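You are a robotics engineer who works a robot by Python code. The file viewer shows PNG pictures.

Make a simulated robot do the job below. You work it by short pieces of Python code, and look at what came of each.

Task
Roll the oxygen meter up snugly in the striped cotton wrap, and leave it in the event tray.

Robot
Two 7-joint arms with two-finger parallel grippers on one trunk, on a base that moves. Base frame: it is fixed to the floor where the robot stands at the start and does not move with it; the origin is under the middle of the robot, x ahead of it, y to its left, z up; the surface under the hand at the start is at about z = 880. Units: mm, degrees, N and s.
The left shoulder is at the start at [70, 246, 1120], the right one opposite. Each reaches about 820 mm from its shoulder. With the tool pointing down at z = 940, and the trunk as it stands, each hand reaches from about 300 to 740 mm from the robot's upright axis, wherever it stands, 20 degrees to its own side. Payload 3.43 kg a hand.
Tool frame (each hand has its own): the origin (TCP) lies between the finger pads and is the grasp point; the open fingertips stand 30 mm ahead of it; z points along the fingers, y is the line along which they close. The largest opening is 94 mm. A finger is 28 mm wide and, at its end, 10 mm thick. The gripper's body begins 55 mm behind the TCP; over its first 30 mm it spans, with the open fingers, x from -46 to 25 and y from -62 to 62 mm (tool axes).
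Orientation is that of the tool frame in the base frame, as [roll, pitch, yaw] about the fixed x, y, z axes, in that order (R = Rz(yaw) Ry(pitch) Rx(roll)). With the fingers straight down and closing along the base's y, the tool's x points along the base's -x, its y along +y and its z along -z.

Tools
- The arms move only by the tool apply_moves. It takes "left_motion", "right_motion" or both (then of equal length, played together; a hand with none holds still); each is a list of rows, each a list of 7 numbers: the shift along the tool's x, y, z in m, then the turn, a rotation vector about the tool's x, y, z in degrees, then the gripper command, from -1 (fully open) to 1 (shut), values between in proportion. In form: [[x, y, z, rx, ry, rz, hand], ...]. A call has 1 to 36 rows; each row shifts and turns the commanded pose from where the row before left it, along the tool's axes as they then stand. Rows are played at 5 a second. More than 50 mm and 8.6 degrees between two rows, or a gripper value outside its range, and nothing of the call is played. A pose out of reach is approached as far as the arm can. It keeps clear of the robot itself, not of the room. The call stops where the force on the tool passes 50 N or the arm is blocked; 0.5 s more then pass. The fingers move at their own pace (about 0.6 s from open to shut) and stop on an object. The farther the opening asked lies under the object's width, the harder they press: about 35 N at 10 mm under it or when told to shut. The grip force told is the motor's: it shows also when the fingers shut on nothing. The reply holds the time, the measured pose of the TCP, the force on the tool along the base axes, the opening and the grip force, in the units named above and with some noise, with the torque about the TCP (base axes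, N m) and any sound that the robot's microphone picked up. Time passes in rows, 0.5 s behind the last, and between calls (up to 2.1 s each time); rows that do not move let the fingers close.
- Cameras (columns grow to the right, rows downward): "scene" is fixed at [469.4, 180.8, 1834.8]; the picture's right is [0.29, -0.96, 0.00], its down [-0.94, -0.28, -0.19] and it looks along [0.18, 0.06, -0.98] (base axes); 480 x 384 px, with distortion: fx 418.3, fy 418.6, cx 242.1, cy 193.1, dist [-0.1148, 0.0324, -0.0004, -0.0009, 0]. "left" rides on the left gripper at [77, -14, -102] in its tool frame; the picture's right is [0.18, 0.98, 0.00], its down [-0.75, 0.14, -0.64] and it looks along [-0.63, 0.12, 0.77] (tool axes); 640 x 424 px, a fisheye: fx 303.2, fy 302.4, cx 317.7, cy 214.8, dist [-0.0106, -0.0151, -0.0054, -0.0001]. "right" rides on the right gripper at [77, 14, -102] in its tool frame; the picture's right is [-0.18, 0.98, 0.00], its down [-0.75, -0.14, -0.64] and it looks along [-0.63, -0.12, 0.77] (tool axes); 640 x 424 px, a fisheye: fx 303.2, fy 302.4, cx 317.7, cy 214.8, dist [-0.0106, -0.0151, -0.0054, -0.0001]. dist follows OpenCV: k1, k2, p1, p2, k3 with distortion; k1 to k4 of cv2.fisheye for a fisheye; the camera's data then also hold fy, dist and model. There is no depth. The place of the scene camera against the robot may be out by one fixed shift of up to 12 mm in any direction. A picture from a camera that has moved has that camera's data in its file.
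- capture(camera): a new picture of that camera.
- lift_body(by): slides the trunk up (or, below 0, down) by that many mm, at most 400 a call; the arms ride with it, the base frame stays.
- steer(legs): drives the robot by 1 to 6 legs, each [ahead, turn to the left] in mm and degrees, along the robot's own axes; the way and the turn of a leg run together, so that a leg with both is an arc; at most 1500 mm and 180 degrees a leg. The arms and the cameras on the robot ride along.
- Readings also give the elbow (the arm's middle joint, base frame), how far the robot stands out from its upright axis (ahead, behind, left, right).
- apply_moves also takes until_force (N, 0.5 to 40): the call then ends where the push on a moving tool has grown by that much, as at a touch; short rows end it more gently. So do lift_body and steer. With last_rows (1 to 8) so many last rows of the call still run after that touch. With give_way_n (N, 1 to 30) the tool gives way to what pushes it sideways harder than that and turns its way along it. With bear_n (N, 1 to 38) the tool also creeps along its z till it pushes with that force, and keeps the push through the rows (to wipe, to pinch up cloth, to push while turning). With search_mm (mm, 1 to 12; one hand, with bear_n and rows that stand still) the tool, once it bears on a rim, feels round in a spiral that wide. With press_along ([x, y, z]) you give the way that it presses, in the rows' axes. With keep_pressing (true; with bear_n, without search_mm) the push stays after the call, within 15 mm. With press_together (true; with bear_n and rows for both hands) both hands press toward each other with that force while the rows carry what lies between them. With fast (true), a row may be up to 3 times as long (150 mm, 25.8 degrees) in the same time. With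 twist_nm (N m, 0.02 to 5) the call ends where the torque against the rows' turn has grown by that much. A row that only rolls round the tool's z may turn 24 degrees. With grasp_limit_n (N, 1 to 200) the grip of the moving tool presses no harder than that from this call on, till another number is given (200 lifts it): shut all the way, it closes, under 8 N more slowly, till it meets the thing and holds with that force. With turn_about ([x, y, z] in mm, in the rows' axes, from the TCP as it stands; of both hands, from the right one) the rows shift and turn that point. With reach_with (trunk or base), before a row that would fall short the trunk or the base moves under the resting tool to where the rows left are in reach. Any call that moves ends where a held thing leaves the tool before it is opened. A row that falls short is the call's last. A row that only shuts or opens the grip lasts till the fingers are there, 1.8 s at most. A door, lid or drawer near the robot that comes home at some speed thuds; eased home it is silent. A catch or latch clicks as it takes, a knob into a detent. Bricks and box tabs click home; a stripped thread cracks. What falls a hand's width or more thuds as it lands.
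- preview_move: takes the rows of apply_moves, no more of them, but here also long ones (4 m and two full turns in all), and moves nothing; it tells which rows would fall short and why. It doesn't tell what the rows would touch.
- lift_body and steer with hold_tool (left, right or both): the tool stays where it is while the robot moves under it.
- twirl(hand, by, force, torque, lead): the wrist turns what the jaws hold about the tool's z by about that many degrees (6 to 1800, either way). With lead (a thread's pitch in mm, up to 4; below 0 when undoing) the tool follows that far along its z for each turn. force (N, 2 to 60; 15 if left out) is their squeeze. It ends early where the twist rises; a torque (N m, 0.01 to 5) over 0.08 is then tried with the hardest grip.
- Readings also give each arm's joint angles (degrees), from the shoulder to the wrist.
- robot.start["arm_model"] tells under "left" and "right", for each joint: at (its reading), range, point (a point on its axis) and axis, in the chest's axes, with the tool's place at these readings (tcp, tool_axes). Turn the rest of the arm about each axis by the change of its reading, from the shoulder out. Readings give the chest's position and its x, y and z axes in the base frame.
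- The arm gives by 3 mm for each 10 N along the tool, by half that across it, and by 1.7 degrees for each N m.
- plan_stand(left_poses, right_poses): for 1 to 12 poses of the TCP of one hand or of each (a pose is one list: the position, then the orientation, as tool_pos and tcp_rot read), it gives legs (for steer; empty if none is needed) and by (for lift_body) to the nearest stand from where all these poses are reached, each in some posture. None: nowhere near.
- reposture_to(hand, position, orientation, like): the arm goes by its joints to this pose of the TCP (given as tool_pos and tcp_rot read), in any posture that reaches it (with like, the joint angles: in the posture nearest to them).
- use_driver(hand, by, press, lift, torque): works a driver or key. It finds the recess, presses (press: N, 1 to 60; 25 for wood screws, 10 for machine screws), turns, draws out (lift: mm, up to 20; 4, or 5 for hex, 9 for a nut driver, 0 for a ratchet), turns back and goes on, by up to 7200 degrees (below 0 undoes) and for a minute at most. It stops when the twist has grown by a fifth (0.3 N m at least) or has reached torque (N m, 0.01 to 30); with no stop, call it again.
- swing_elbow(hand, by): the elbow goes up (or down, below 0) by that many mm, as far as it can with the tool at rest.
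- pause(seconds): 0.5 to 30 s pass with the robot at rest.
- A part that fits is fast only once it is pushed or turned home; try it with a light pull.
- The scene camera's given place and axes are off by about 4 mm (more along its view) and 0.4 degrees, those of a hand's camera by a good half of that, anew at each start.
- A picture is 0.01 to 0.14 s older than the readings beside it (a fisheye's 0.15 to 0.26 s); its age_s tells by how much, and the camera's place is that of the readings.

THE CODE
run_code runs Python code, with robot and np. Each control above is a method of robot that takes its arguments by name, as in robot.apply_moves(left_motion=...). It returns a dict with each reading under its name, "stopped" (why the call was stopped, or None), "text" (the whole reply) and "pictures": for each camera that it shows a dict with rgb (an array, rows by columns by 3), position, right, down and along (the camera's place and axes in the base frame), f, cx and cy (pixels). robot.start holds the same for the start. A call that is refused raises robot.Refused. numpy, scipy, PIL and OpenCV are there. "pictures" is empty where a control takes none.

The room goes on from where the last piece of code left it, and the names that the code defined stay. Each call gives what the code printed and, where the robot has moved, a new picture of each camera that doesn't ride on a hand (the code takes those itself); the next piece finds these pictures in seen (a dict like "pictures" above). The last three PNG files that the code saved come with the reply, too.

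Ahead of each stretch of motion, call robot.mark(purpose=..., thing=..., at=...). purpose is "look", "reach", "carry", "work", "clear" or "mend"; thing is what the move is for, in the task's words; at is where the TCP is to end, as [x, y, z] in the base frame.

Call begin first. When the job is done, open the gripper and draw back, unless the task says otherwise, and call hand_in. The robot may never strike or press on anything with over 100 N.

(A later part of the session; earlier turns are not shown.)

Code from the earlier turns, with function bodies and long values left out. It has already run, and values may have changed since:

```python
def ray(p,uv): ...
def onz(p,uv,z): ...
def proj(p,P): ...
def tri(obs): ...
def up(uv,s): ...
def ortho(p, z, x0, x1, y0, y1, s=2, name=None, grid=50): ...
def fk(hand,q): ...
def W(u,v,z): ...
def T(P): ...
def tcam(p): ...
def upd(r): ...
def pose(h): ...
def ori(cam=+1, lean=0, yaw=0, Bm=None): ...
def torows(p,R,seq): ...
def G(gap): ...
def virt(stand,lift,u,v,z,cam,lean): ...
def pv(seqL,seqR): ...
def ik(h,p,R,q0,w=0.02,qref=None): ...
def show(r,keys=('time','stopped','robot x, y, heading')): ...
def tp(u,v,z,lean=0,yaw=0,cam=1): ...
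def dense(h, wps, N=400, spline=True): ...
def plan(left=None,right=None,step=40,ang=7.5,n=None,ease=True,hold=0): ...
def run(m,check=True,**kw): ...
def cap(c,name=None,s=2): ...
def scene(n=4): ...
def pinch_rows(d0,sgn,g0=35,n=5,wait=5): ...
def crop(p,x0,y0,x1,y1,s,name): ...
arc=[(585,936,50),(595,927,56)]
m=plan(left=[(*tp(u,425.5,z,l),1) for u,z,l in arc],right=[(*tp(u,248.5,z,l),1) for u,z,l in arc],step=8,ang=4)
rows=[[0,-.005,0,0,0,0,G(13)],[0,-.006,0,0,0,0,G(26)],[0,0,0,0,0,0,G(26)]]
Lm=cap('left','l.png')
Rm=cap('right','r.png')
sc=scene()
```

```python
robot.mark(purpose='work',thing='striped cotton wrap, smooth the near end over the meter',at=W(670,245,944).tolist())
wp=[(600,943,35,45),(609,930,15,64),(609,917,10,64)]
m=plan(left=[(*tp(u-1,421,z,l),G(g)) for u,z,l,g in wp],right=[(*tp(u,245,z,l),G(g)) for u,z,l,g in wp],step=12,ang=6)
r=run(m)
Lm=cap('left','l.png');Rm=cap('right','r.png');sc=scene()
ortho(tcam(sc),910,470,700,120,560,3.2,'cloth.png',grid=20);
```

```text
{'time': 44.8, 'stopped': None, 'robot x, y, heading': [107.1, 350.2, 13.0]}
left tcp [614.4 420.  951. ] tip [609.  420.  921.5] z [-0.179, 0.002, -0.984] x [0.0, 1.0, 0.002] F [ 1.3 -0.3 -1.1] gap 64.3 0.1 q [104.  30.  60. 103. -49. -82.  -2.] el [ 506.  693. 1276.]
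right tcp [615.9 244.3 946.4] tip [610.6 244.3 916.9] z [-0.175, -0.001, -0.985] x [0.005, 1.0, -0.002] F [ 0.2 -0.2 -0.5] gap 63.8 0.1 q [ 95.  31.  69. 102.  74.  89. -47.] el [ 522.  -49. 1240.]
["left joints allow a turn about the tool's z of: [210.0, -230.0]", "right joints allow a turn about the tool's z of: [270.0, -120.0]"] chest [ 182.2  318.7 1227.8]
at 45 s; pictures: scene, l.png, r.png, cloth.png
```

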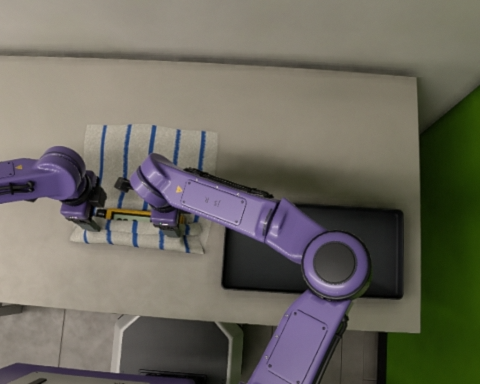

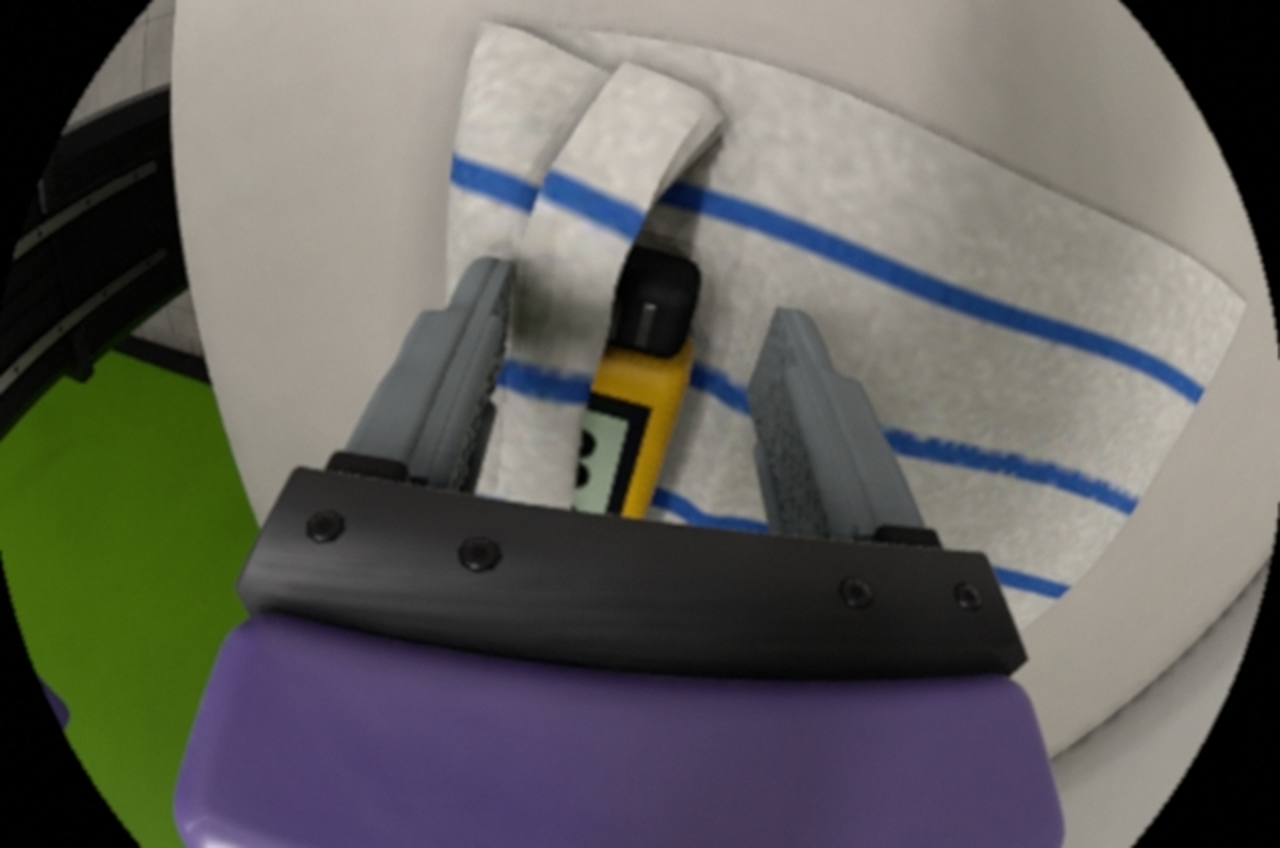

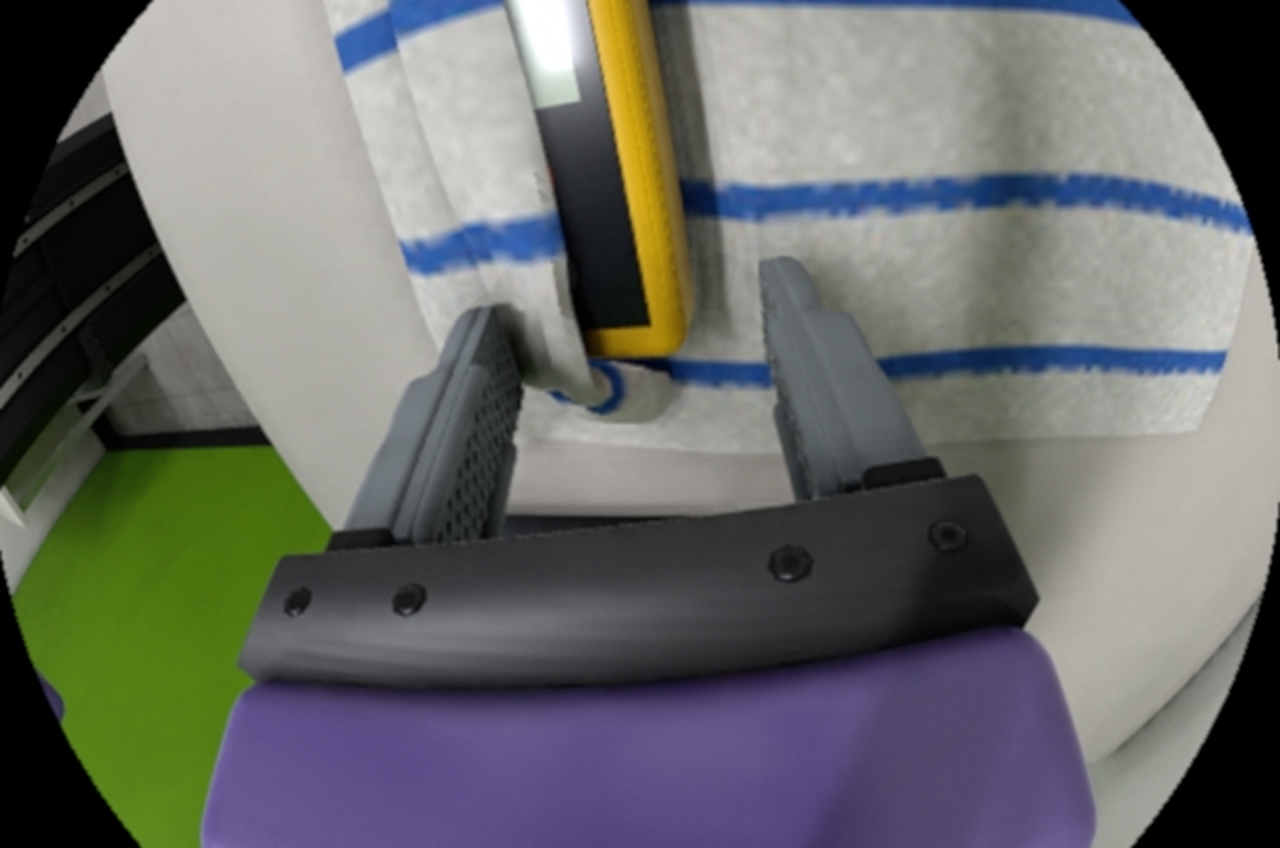

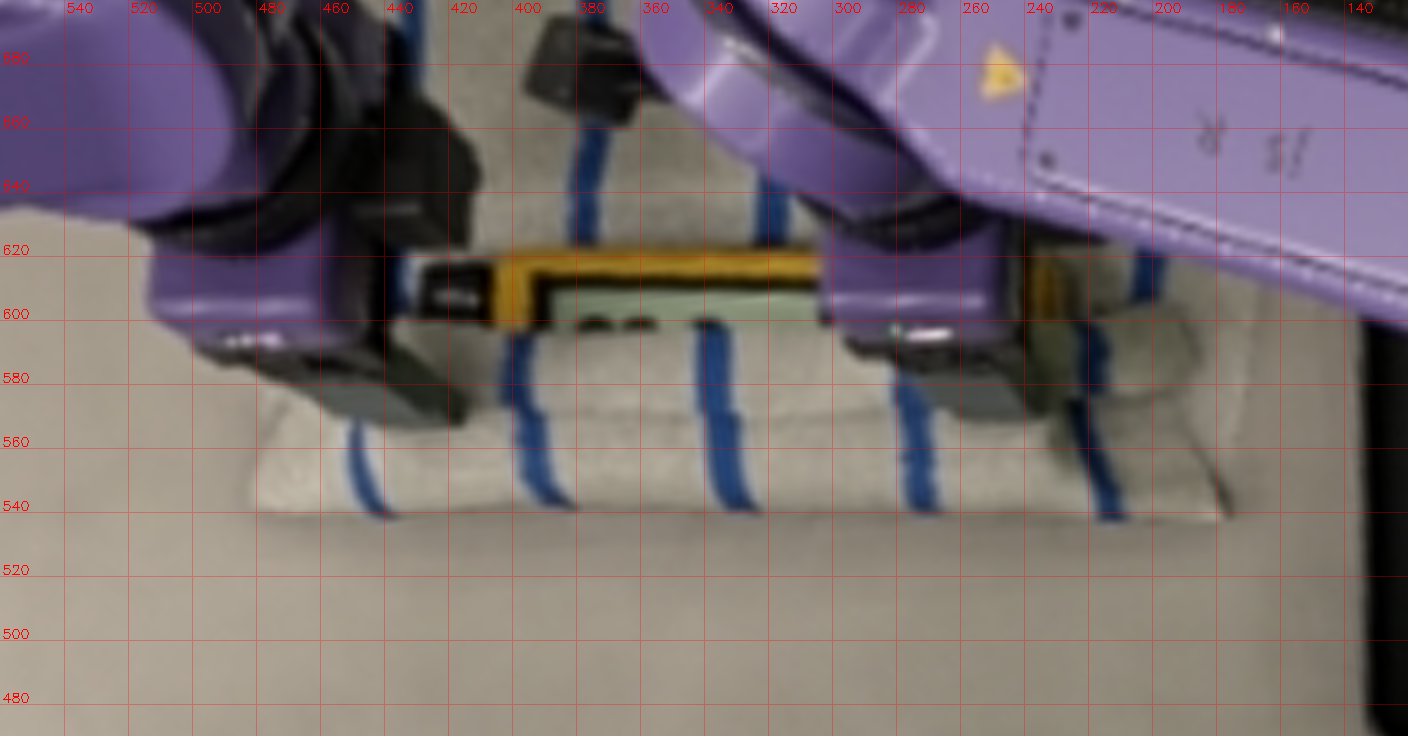

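```python
def rel(h,ds,g):
    p,R=pose(h);return [[*map(float,R.T@W(*d)/1000),0,0,0,float(g)] for d in ds]
st=[(0,0,0)]*4+[(3,0,0)]+[(6,0,0)]*8+[(3,0,0)]
m={'left_motion':rel('left',[(1,0,-5)]+st,G(64)),'right_motion':rel('right',[(0,0,-1)]+st,G(64))}
r=run(m,check=False,bear_n=1.5)
Lm=cap('left','l.png');Rm=cap('right','r.png');sc=scene()
ortho(tcam(sc),910,470,700,120,560,3.2,'cloth.png',grid=20);
```

```text
{'time': 48.3, 'stopped': None, 'robot x, y, heading': [107.1, 350.2, 13.0]}
left tcp [667.1 419.7 937.3] tip [661.8 419.8 907.8] z [-0.177, 0.002, -0.984] x [-0.0, 1.0, 0.002] F [-0.2 -0.3 -0.2] gap 64.3 0.0 q [100.  24.  60.  89. -46. -84. -10.] el [ 517.  667. 1260.]
right tcp [668.1 244.7 938.5] tip [662.6 244.7 909. ] z [-0.182, -0.001, -0.983] x [0.003, 1.0, -0.002] F [-2.5  0.6  5. ] gap 64.1 0.9 q [ 94.  26.  69.  88.  77.  90. -57.] el [ 531.  -20. 1235.]
["left joints allow a turn about the tool's z of: [180.0, -230.0]", "right joints allow a turn about the tool's z of: [280.0, -110.0]"] chest [ 182.1  318.9 1228. ]
at 48 s; pictures: scene, l.png, r.png, cloth.png
```

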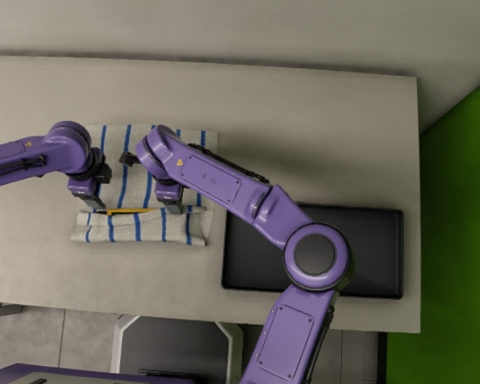

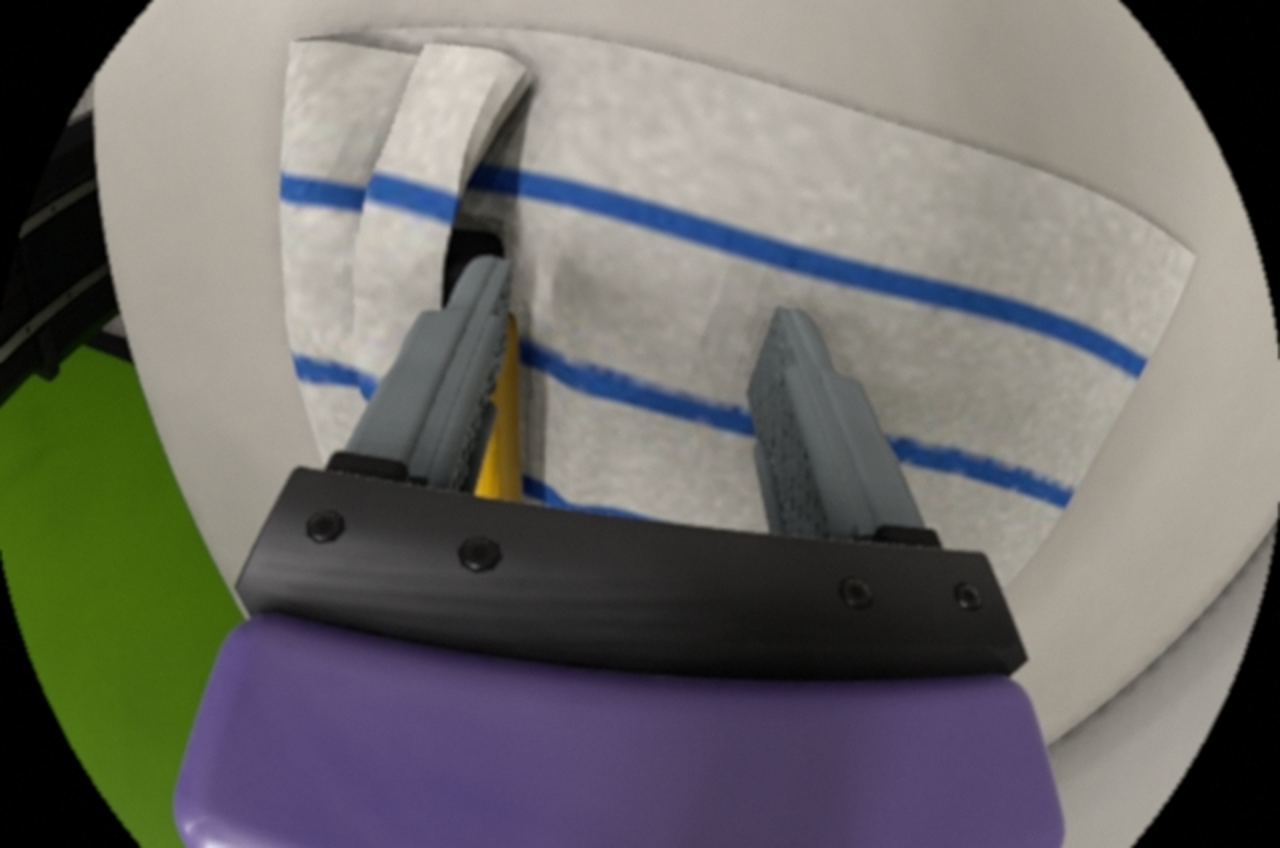

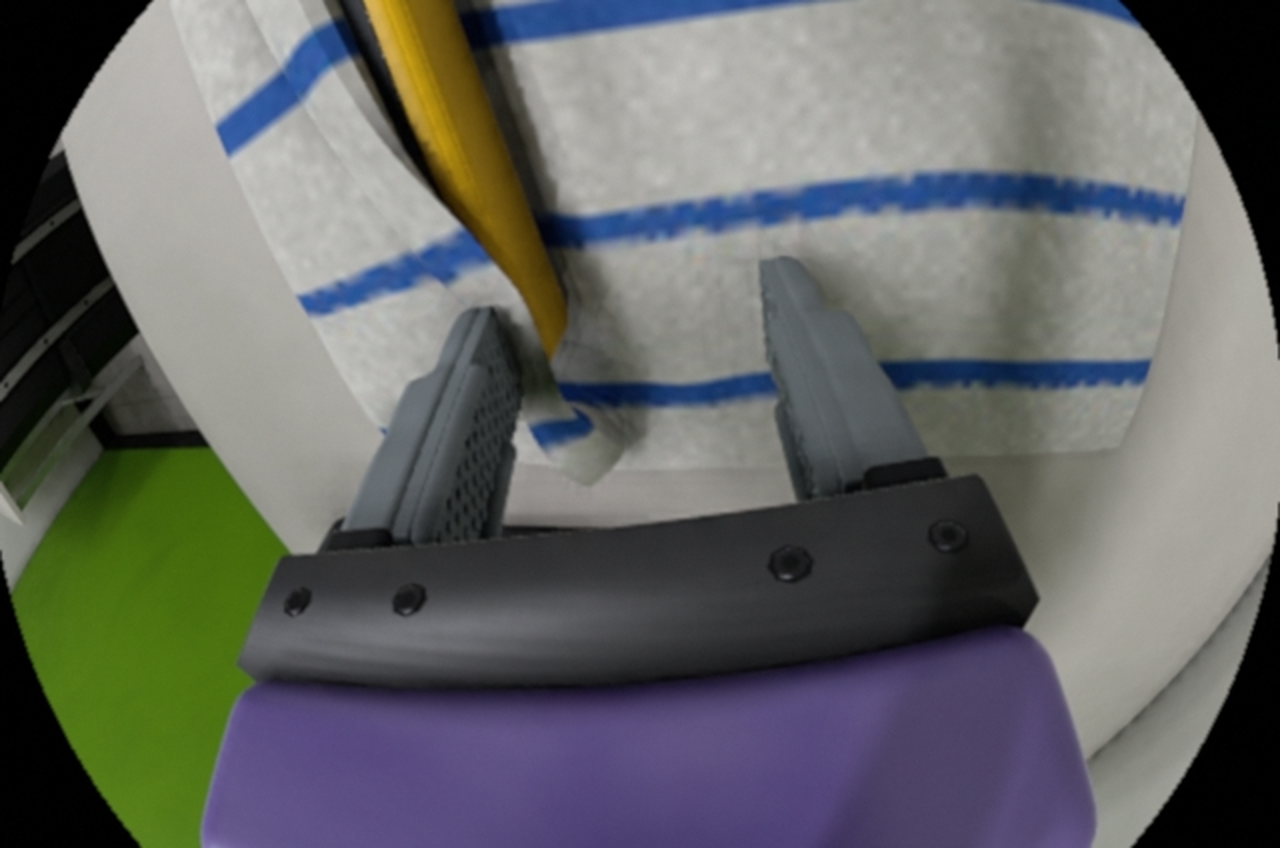

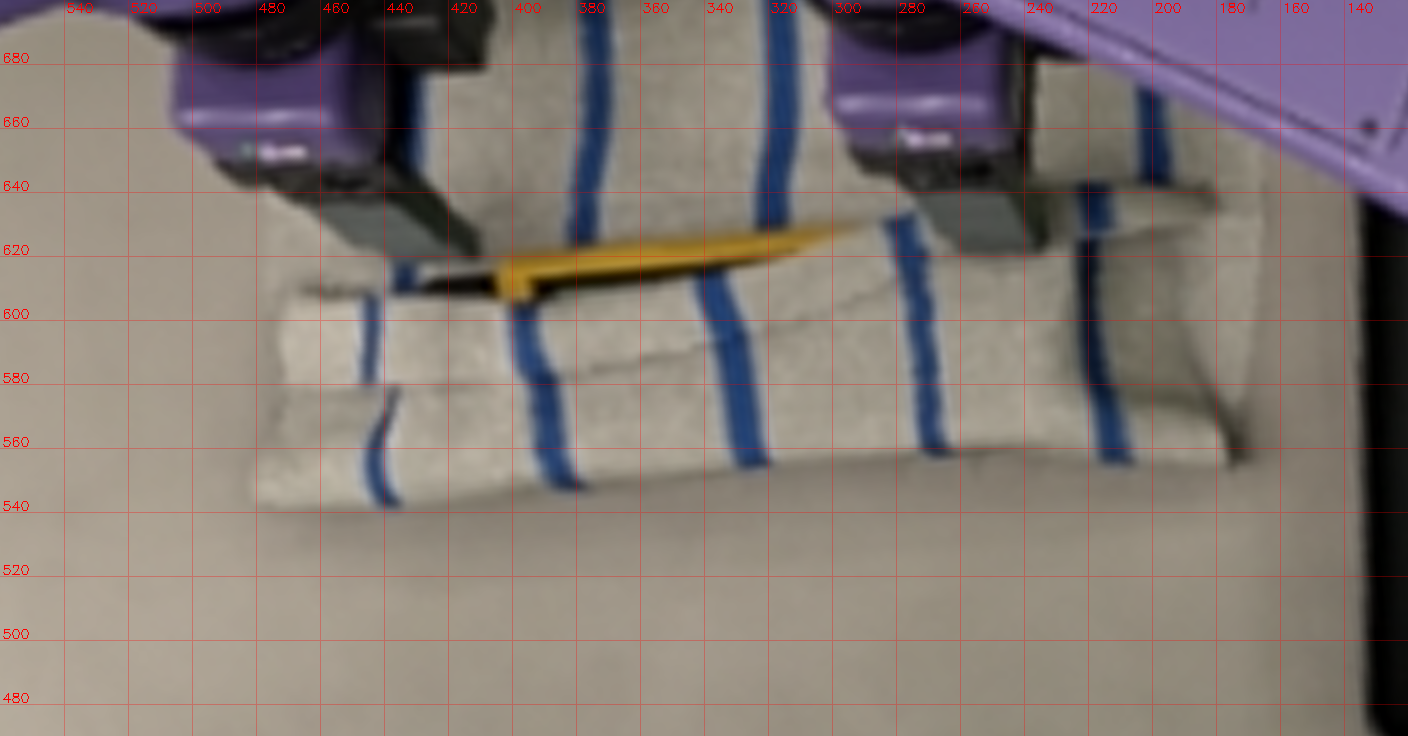

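```python
robot.mark(purpose='mend',thing='striped cotton wrap, smooth the left of the near end',at=W(668,412,939).tolist())
m=plan(left=[(*tp(652,418,924,10),G(64)),(*tp(628,414,926,10),G(64)),(*tp(617.5,412,917,10),G(64))],step=12)
r=run(m)
if r:
    r=run({'left_motion':rel('left',[(0,0,-1.5)]*8,G(64))},until_force=1.5)
    Lm=cap('left','l.png')
```

```text
{'time': 50.2, 'stopped': None, 'robot x, y, heading': [107.1, 350.2, 13.0]}
left tcp [622.6 413.3 945.3] tip [617.4 413.4 915.8] z [-0.175, 0.002, -0.985] x [0.0, 1.0, 0.002] F [-0.7  0.1  0.7] gap 64.3 0.0 q [103.  27.  59. 100. -49. -81.  -4.] el [ 512.  680. 1276.]
right tcp [668.1 244.7 938.5] tip [662.6 244.7 909. ] z [-0.182, -0.001, -0.983] x [0.003, 1.0, -0.002] F [-1.1  0.9  4.4] gap 64.1 0.9 q [ 94.  26.  69.  88.  77.  90. -57.] el [ 531.  -21. 1234.]
["left joints allow a turn about the tool's z of: [190.0, -230.0]"] chest [ 182.2  318.9 1228.8]
{'time': 52.2, 'stopped': "stopped in row 7 (left hand): the force on the tool changed by as much as was asked; the commanded pose now lies on the row's line, as far along as the tool got", 'robot x, y, heading': [107.1, 350.2, 13.0]}
left tcp [622.7 412.7 939.3] tip [617.4 412.7 909.8] z [-0.179, 0.0, -0.984] x [0.0, 1.0, -0.0] F [-0.3 -0.3  1. ] gap 64.3 0.0 q [103.  27.  59. 100. -49. -80.  -4.] el [ 512.  676. 1273.]
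right tcp [668.  244.7 938.9] tip [662.4 244.6 909.4] z [-0.186, -0.003, -0.983] x [0.003, 1.0, -0.003] F [-0.6 -0.3  0.8] gap 63.6 0.4 q [ 94.  26.  69.  88.  77.  90. -57.] el [ 531.  -21. 1234.]
["left joints allow a turn about the tool's z of: [190.0, -230.0]", "stopped in row 7 (left hand): the force on the tool changed by as much as was asked; the commanded pose now lies on the row's line, as far along as the tool got"] chest [ 183.1  319.3 1227.7]
at 52 s; pictures: scene, l.png
```

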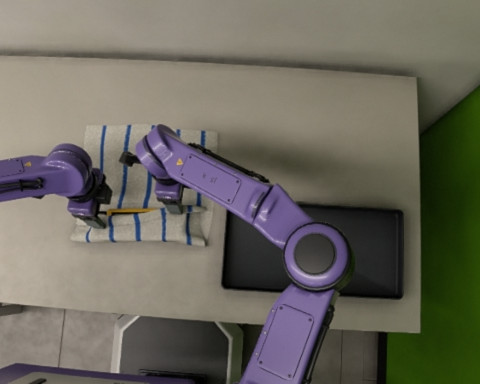

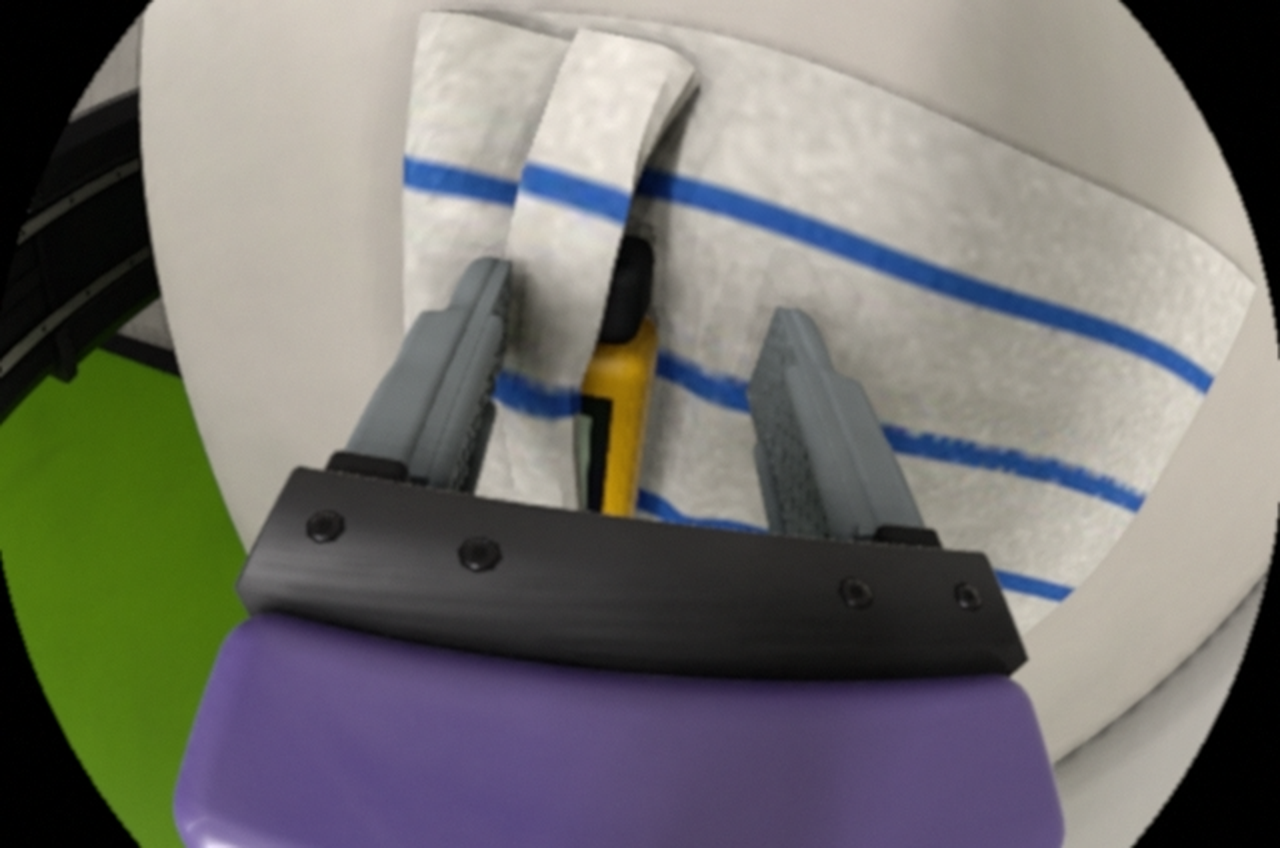

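```python
st=[(0,0,0)]*2+[(2,0,0)]+[(5,0,0)]*8+[(3,0,0)]
r=run({'left_motion':rel('left',st,G(64))},check=False,bear_n=2)
Lm=cap('left','l.png');Rm=cap('right','r.png');sc=scene()
ortho(tcam(sc),910,470,700,120,560,3.2,'cloth.png',grid=20);
```

```text
{'time': 55.1, 'stopped': None, 'robot x, y, heading': [107.1, 350.2, 13.0]}
left tcp [666.1 412.4 937.7] tip [660.7 412.4 908.2] z [-0.182, 0.002, -0.983] x [0.002, 1.0, 0.002] F [-1.7  0.7  5.2] gap 64.6 1.4 q [100.  23.  59.  88. -45. -83. -11.] el [ 521.  660. 1264.]
right tcp [667.8 244.6 938.9] tip [662.3 244.6 909.4] z [-0.184, -0.003, -0.983] x [0.003, 1.0, -0.003] F [-0.9 -0.5  1.3] gap 63.6 0.3 q [ 94.  25.  69.  88.  77.  90. -57.] el [ 531.  -21. 1234.]
["left joints allow a turn about the tool's z of: [180.0, -230.0]"] chest [ 180.5  318.8 1228.5]
at 55 s; pictures: scene, l.png, r.png, cloth.png
```

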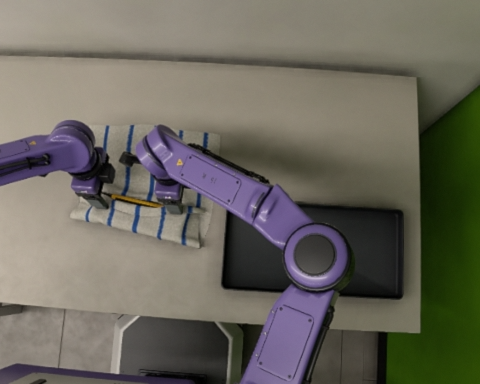

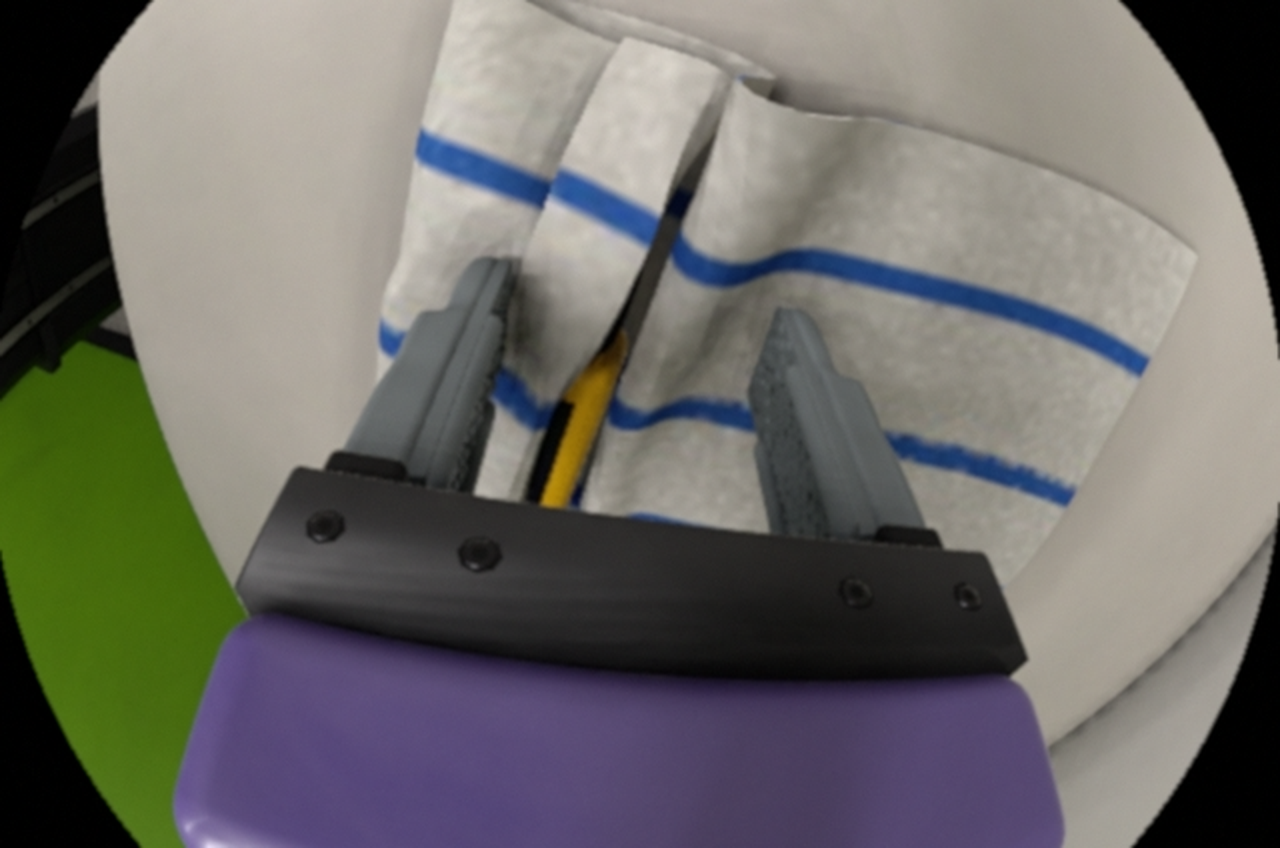

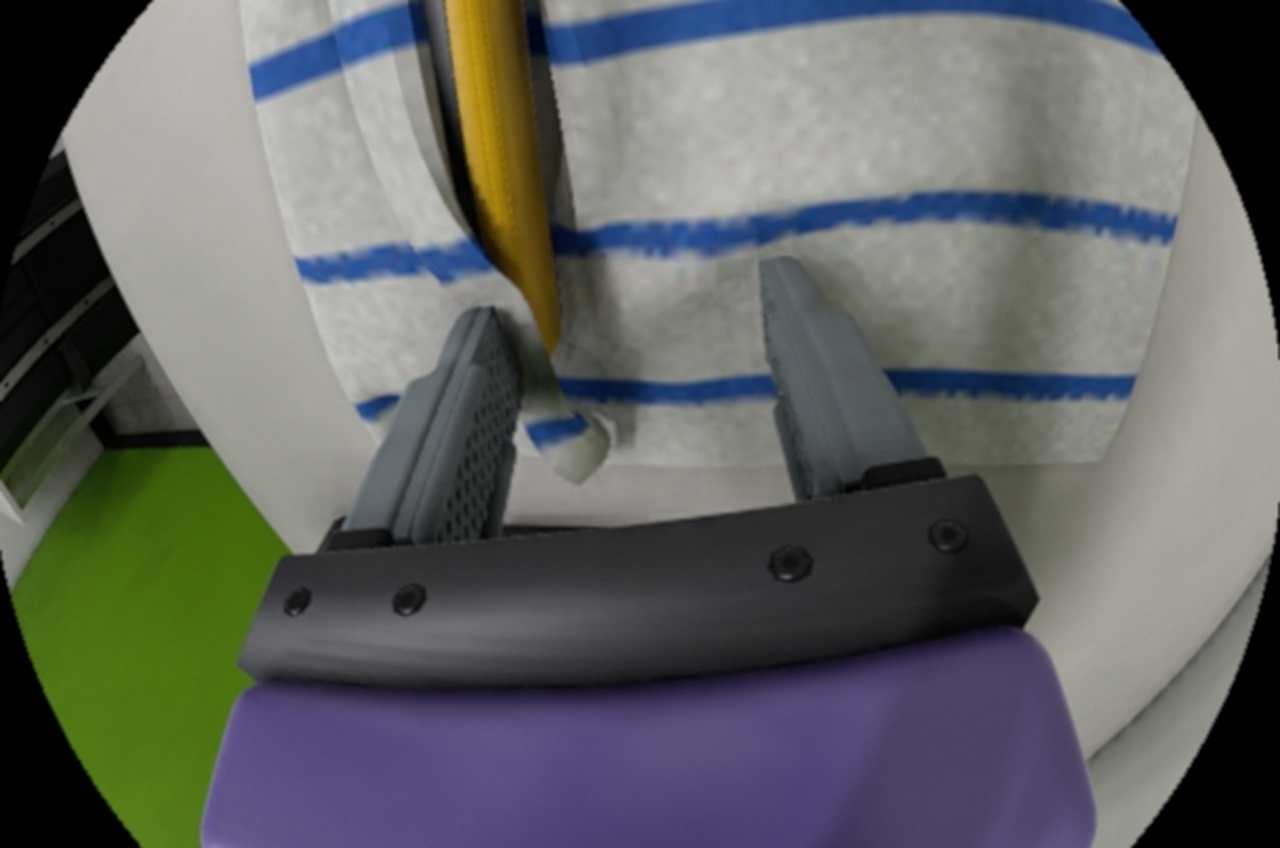

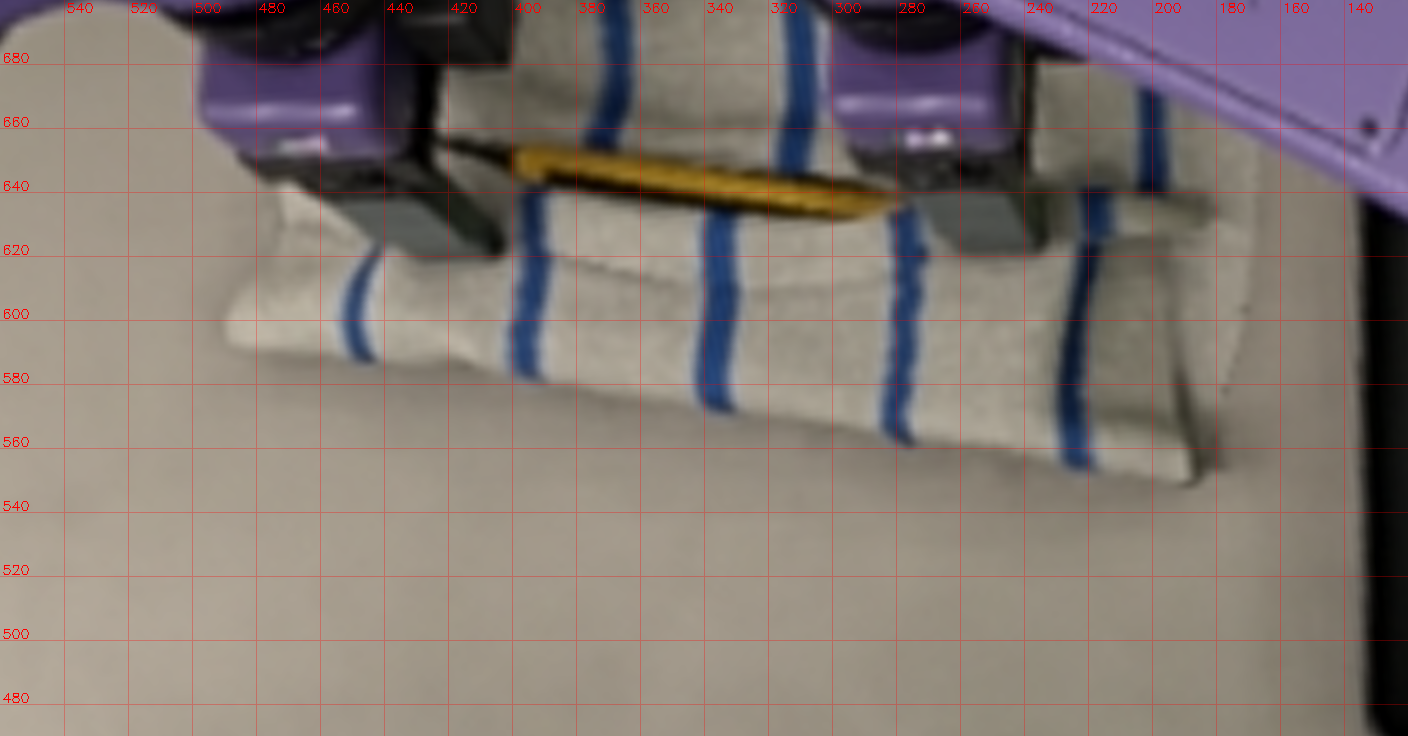

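```python
ortho(tcam(Lm),882,560,880,300,540,3,'o_l.png',grid=20);ortho(tcam(Rm),882,560,880,140,380,3,'o_r.png',grid=20)
ortho(tcam(sc),882,520,880,120,560,2.6,'cloth.png',grid=20);
```

```text
at 55 s; pictures: o_l.png, o_r.png, cloth.png
```

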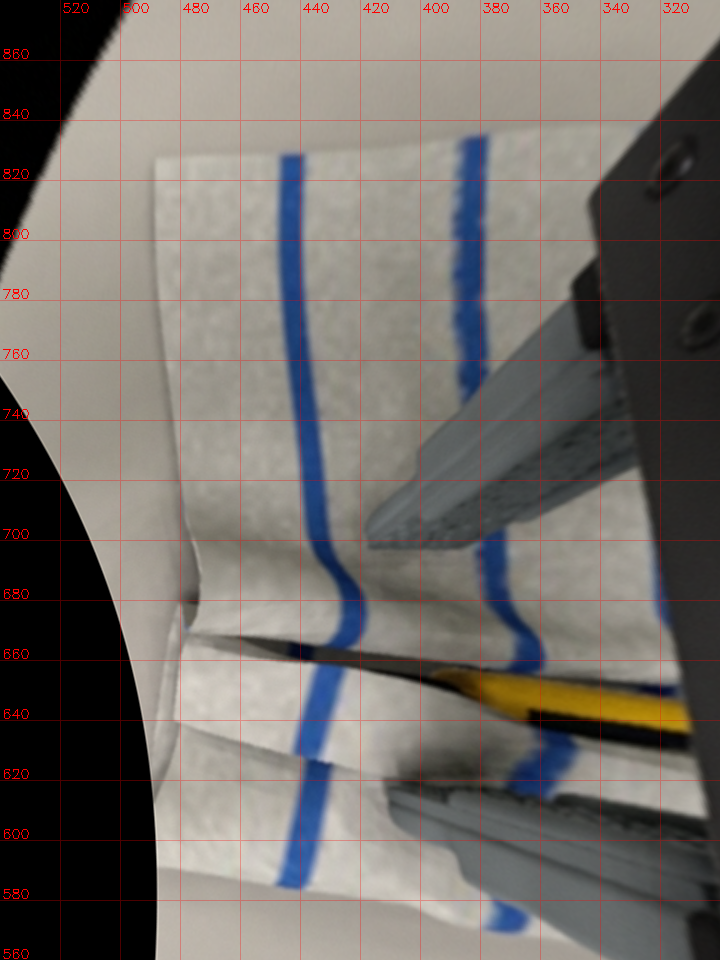

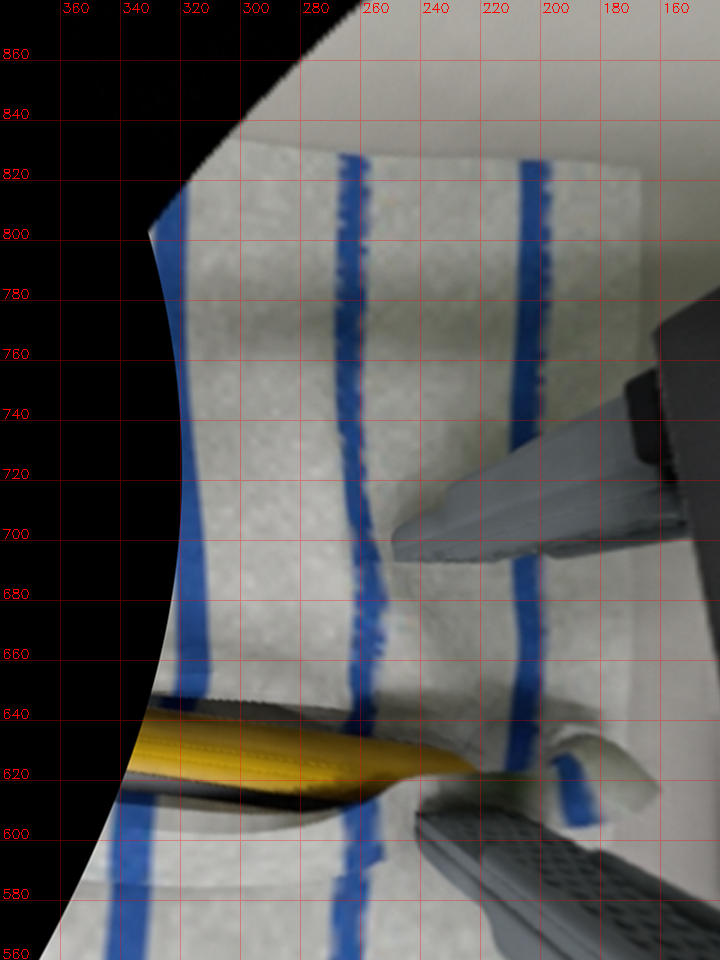

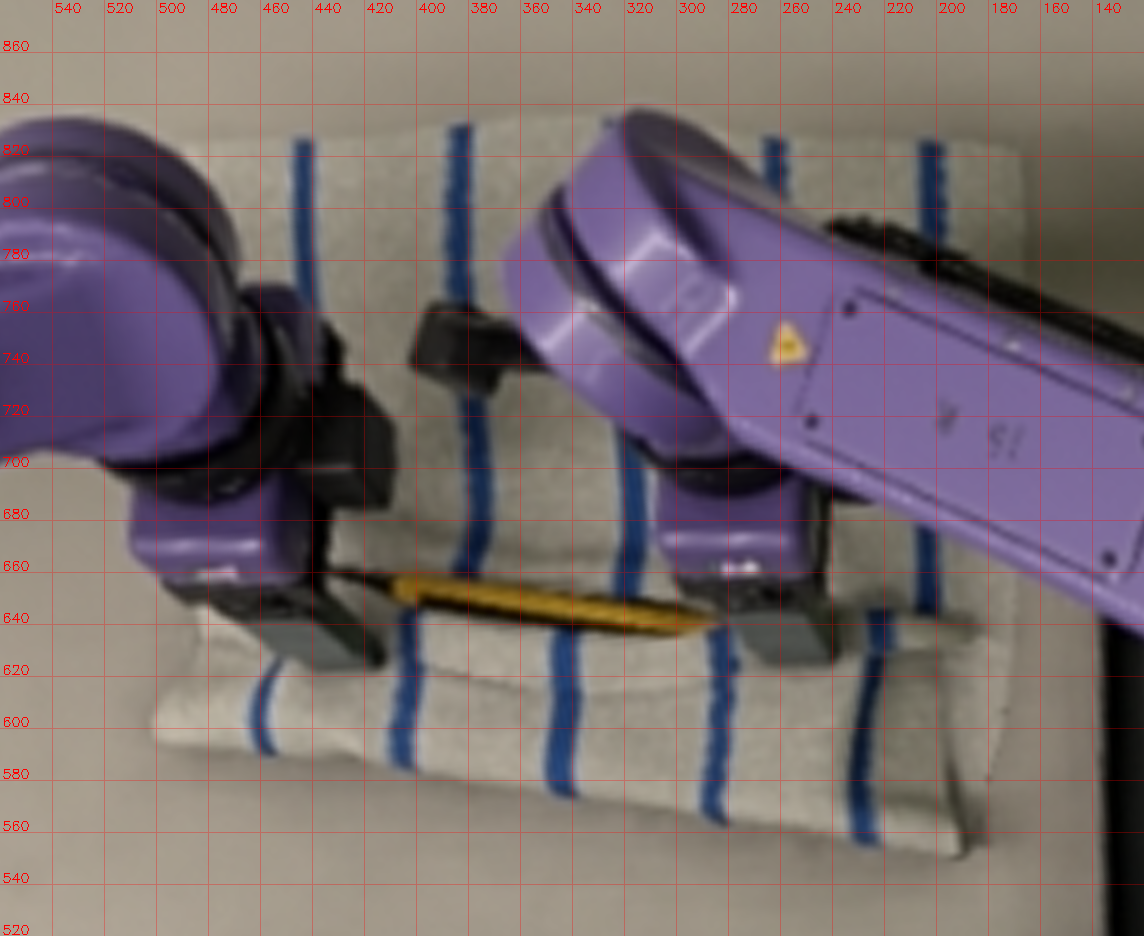

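```python
robot.mark(purpose='reach',thing='striped cotton wrap, far edge',at=W(810,240,912).tolist())
m=plan(left=[(*tp(663,412.5,922,10),G(64)),(*tp(700,414,938,8),G(55)),(*tp(795,416,915,1),G(30)),(*tp(812,416,887,0),G(29))],
       right=[(*tp(672,244.5,917,10),G(64)),(*tp(705,243,936,8),G(55)),(*tp(793,240,915,1),G(30)),(*tp(809,240,887,0),G(29))],step=22)
r=run(m)
Lm=cap('left','l.png');Rm=cap('right','r.png');sc=scene()
ortho(tcam(sc),910,500,730,120,560,3.2,'cloth.png',grid=20);
```

```text
{'time': 57.8, 'stopped': None, 'robot x, y, heading': [107.1, 350.2, 13.0]}
left tcp [812.7 417.7 917.6] tip [812.9 417.8 887.6] z [0.003, 0.002, -1.0] x [-0.002, 1.0, 0.002] F [-0.2 -0.6 -0.3] gap 29.8 0.1 q [ 90.   7.  62.  47. -46. -82. -30.] el [ 539.  582. 1214.]
right tcp [809.1 239.2 915.3] tip [809.1 239.3 885.3] z [0.0, 0.003, -1.0] x [0.003, 1.0, 0.003] F [-0.1  0.1  0. ] gap 29.9 0.1 q [ 87.  10.  69.  50.  77.  85. -75.] el [ 548.   56. 1203.]
["left joints allow a turn about the tool's z of: [150.0, -220.0]", "right joints allow a turn about the tool's z of: [250.0, -90.0]"] chest [ 183.   318.9 1228.3]
at 58 s; pictures: scene, l.png, r.png, cloth.png
```

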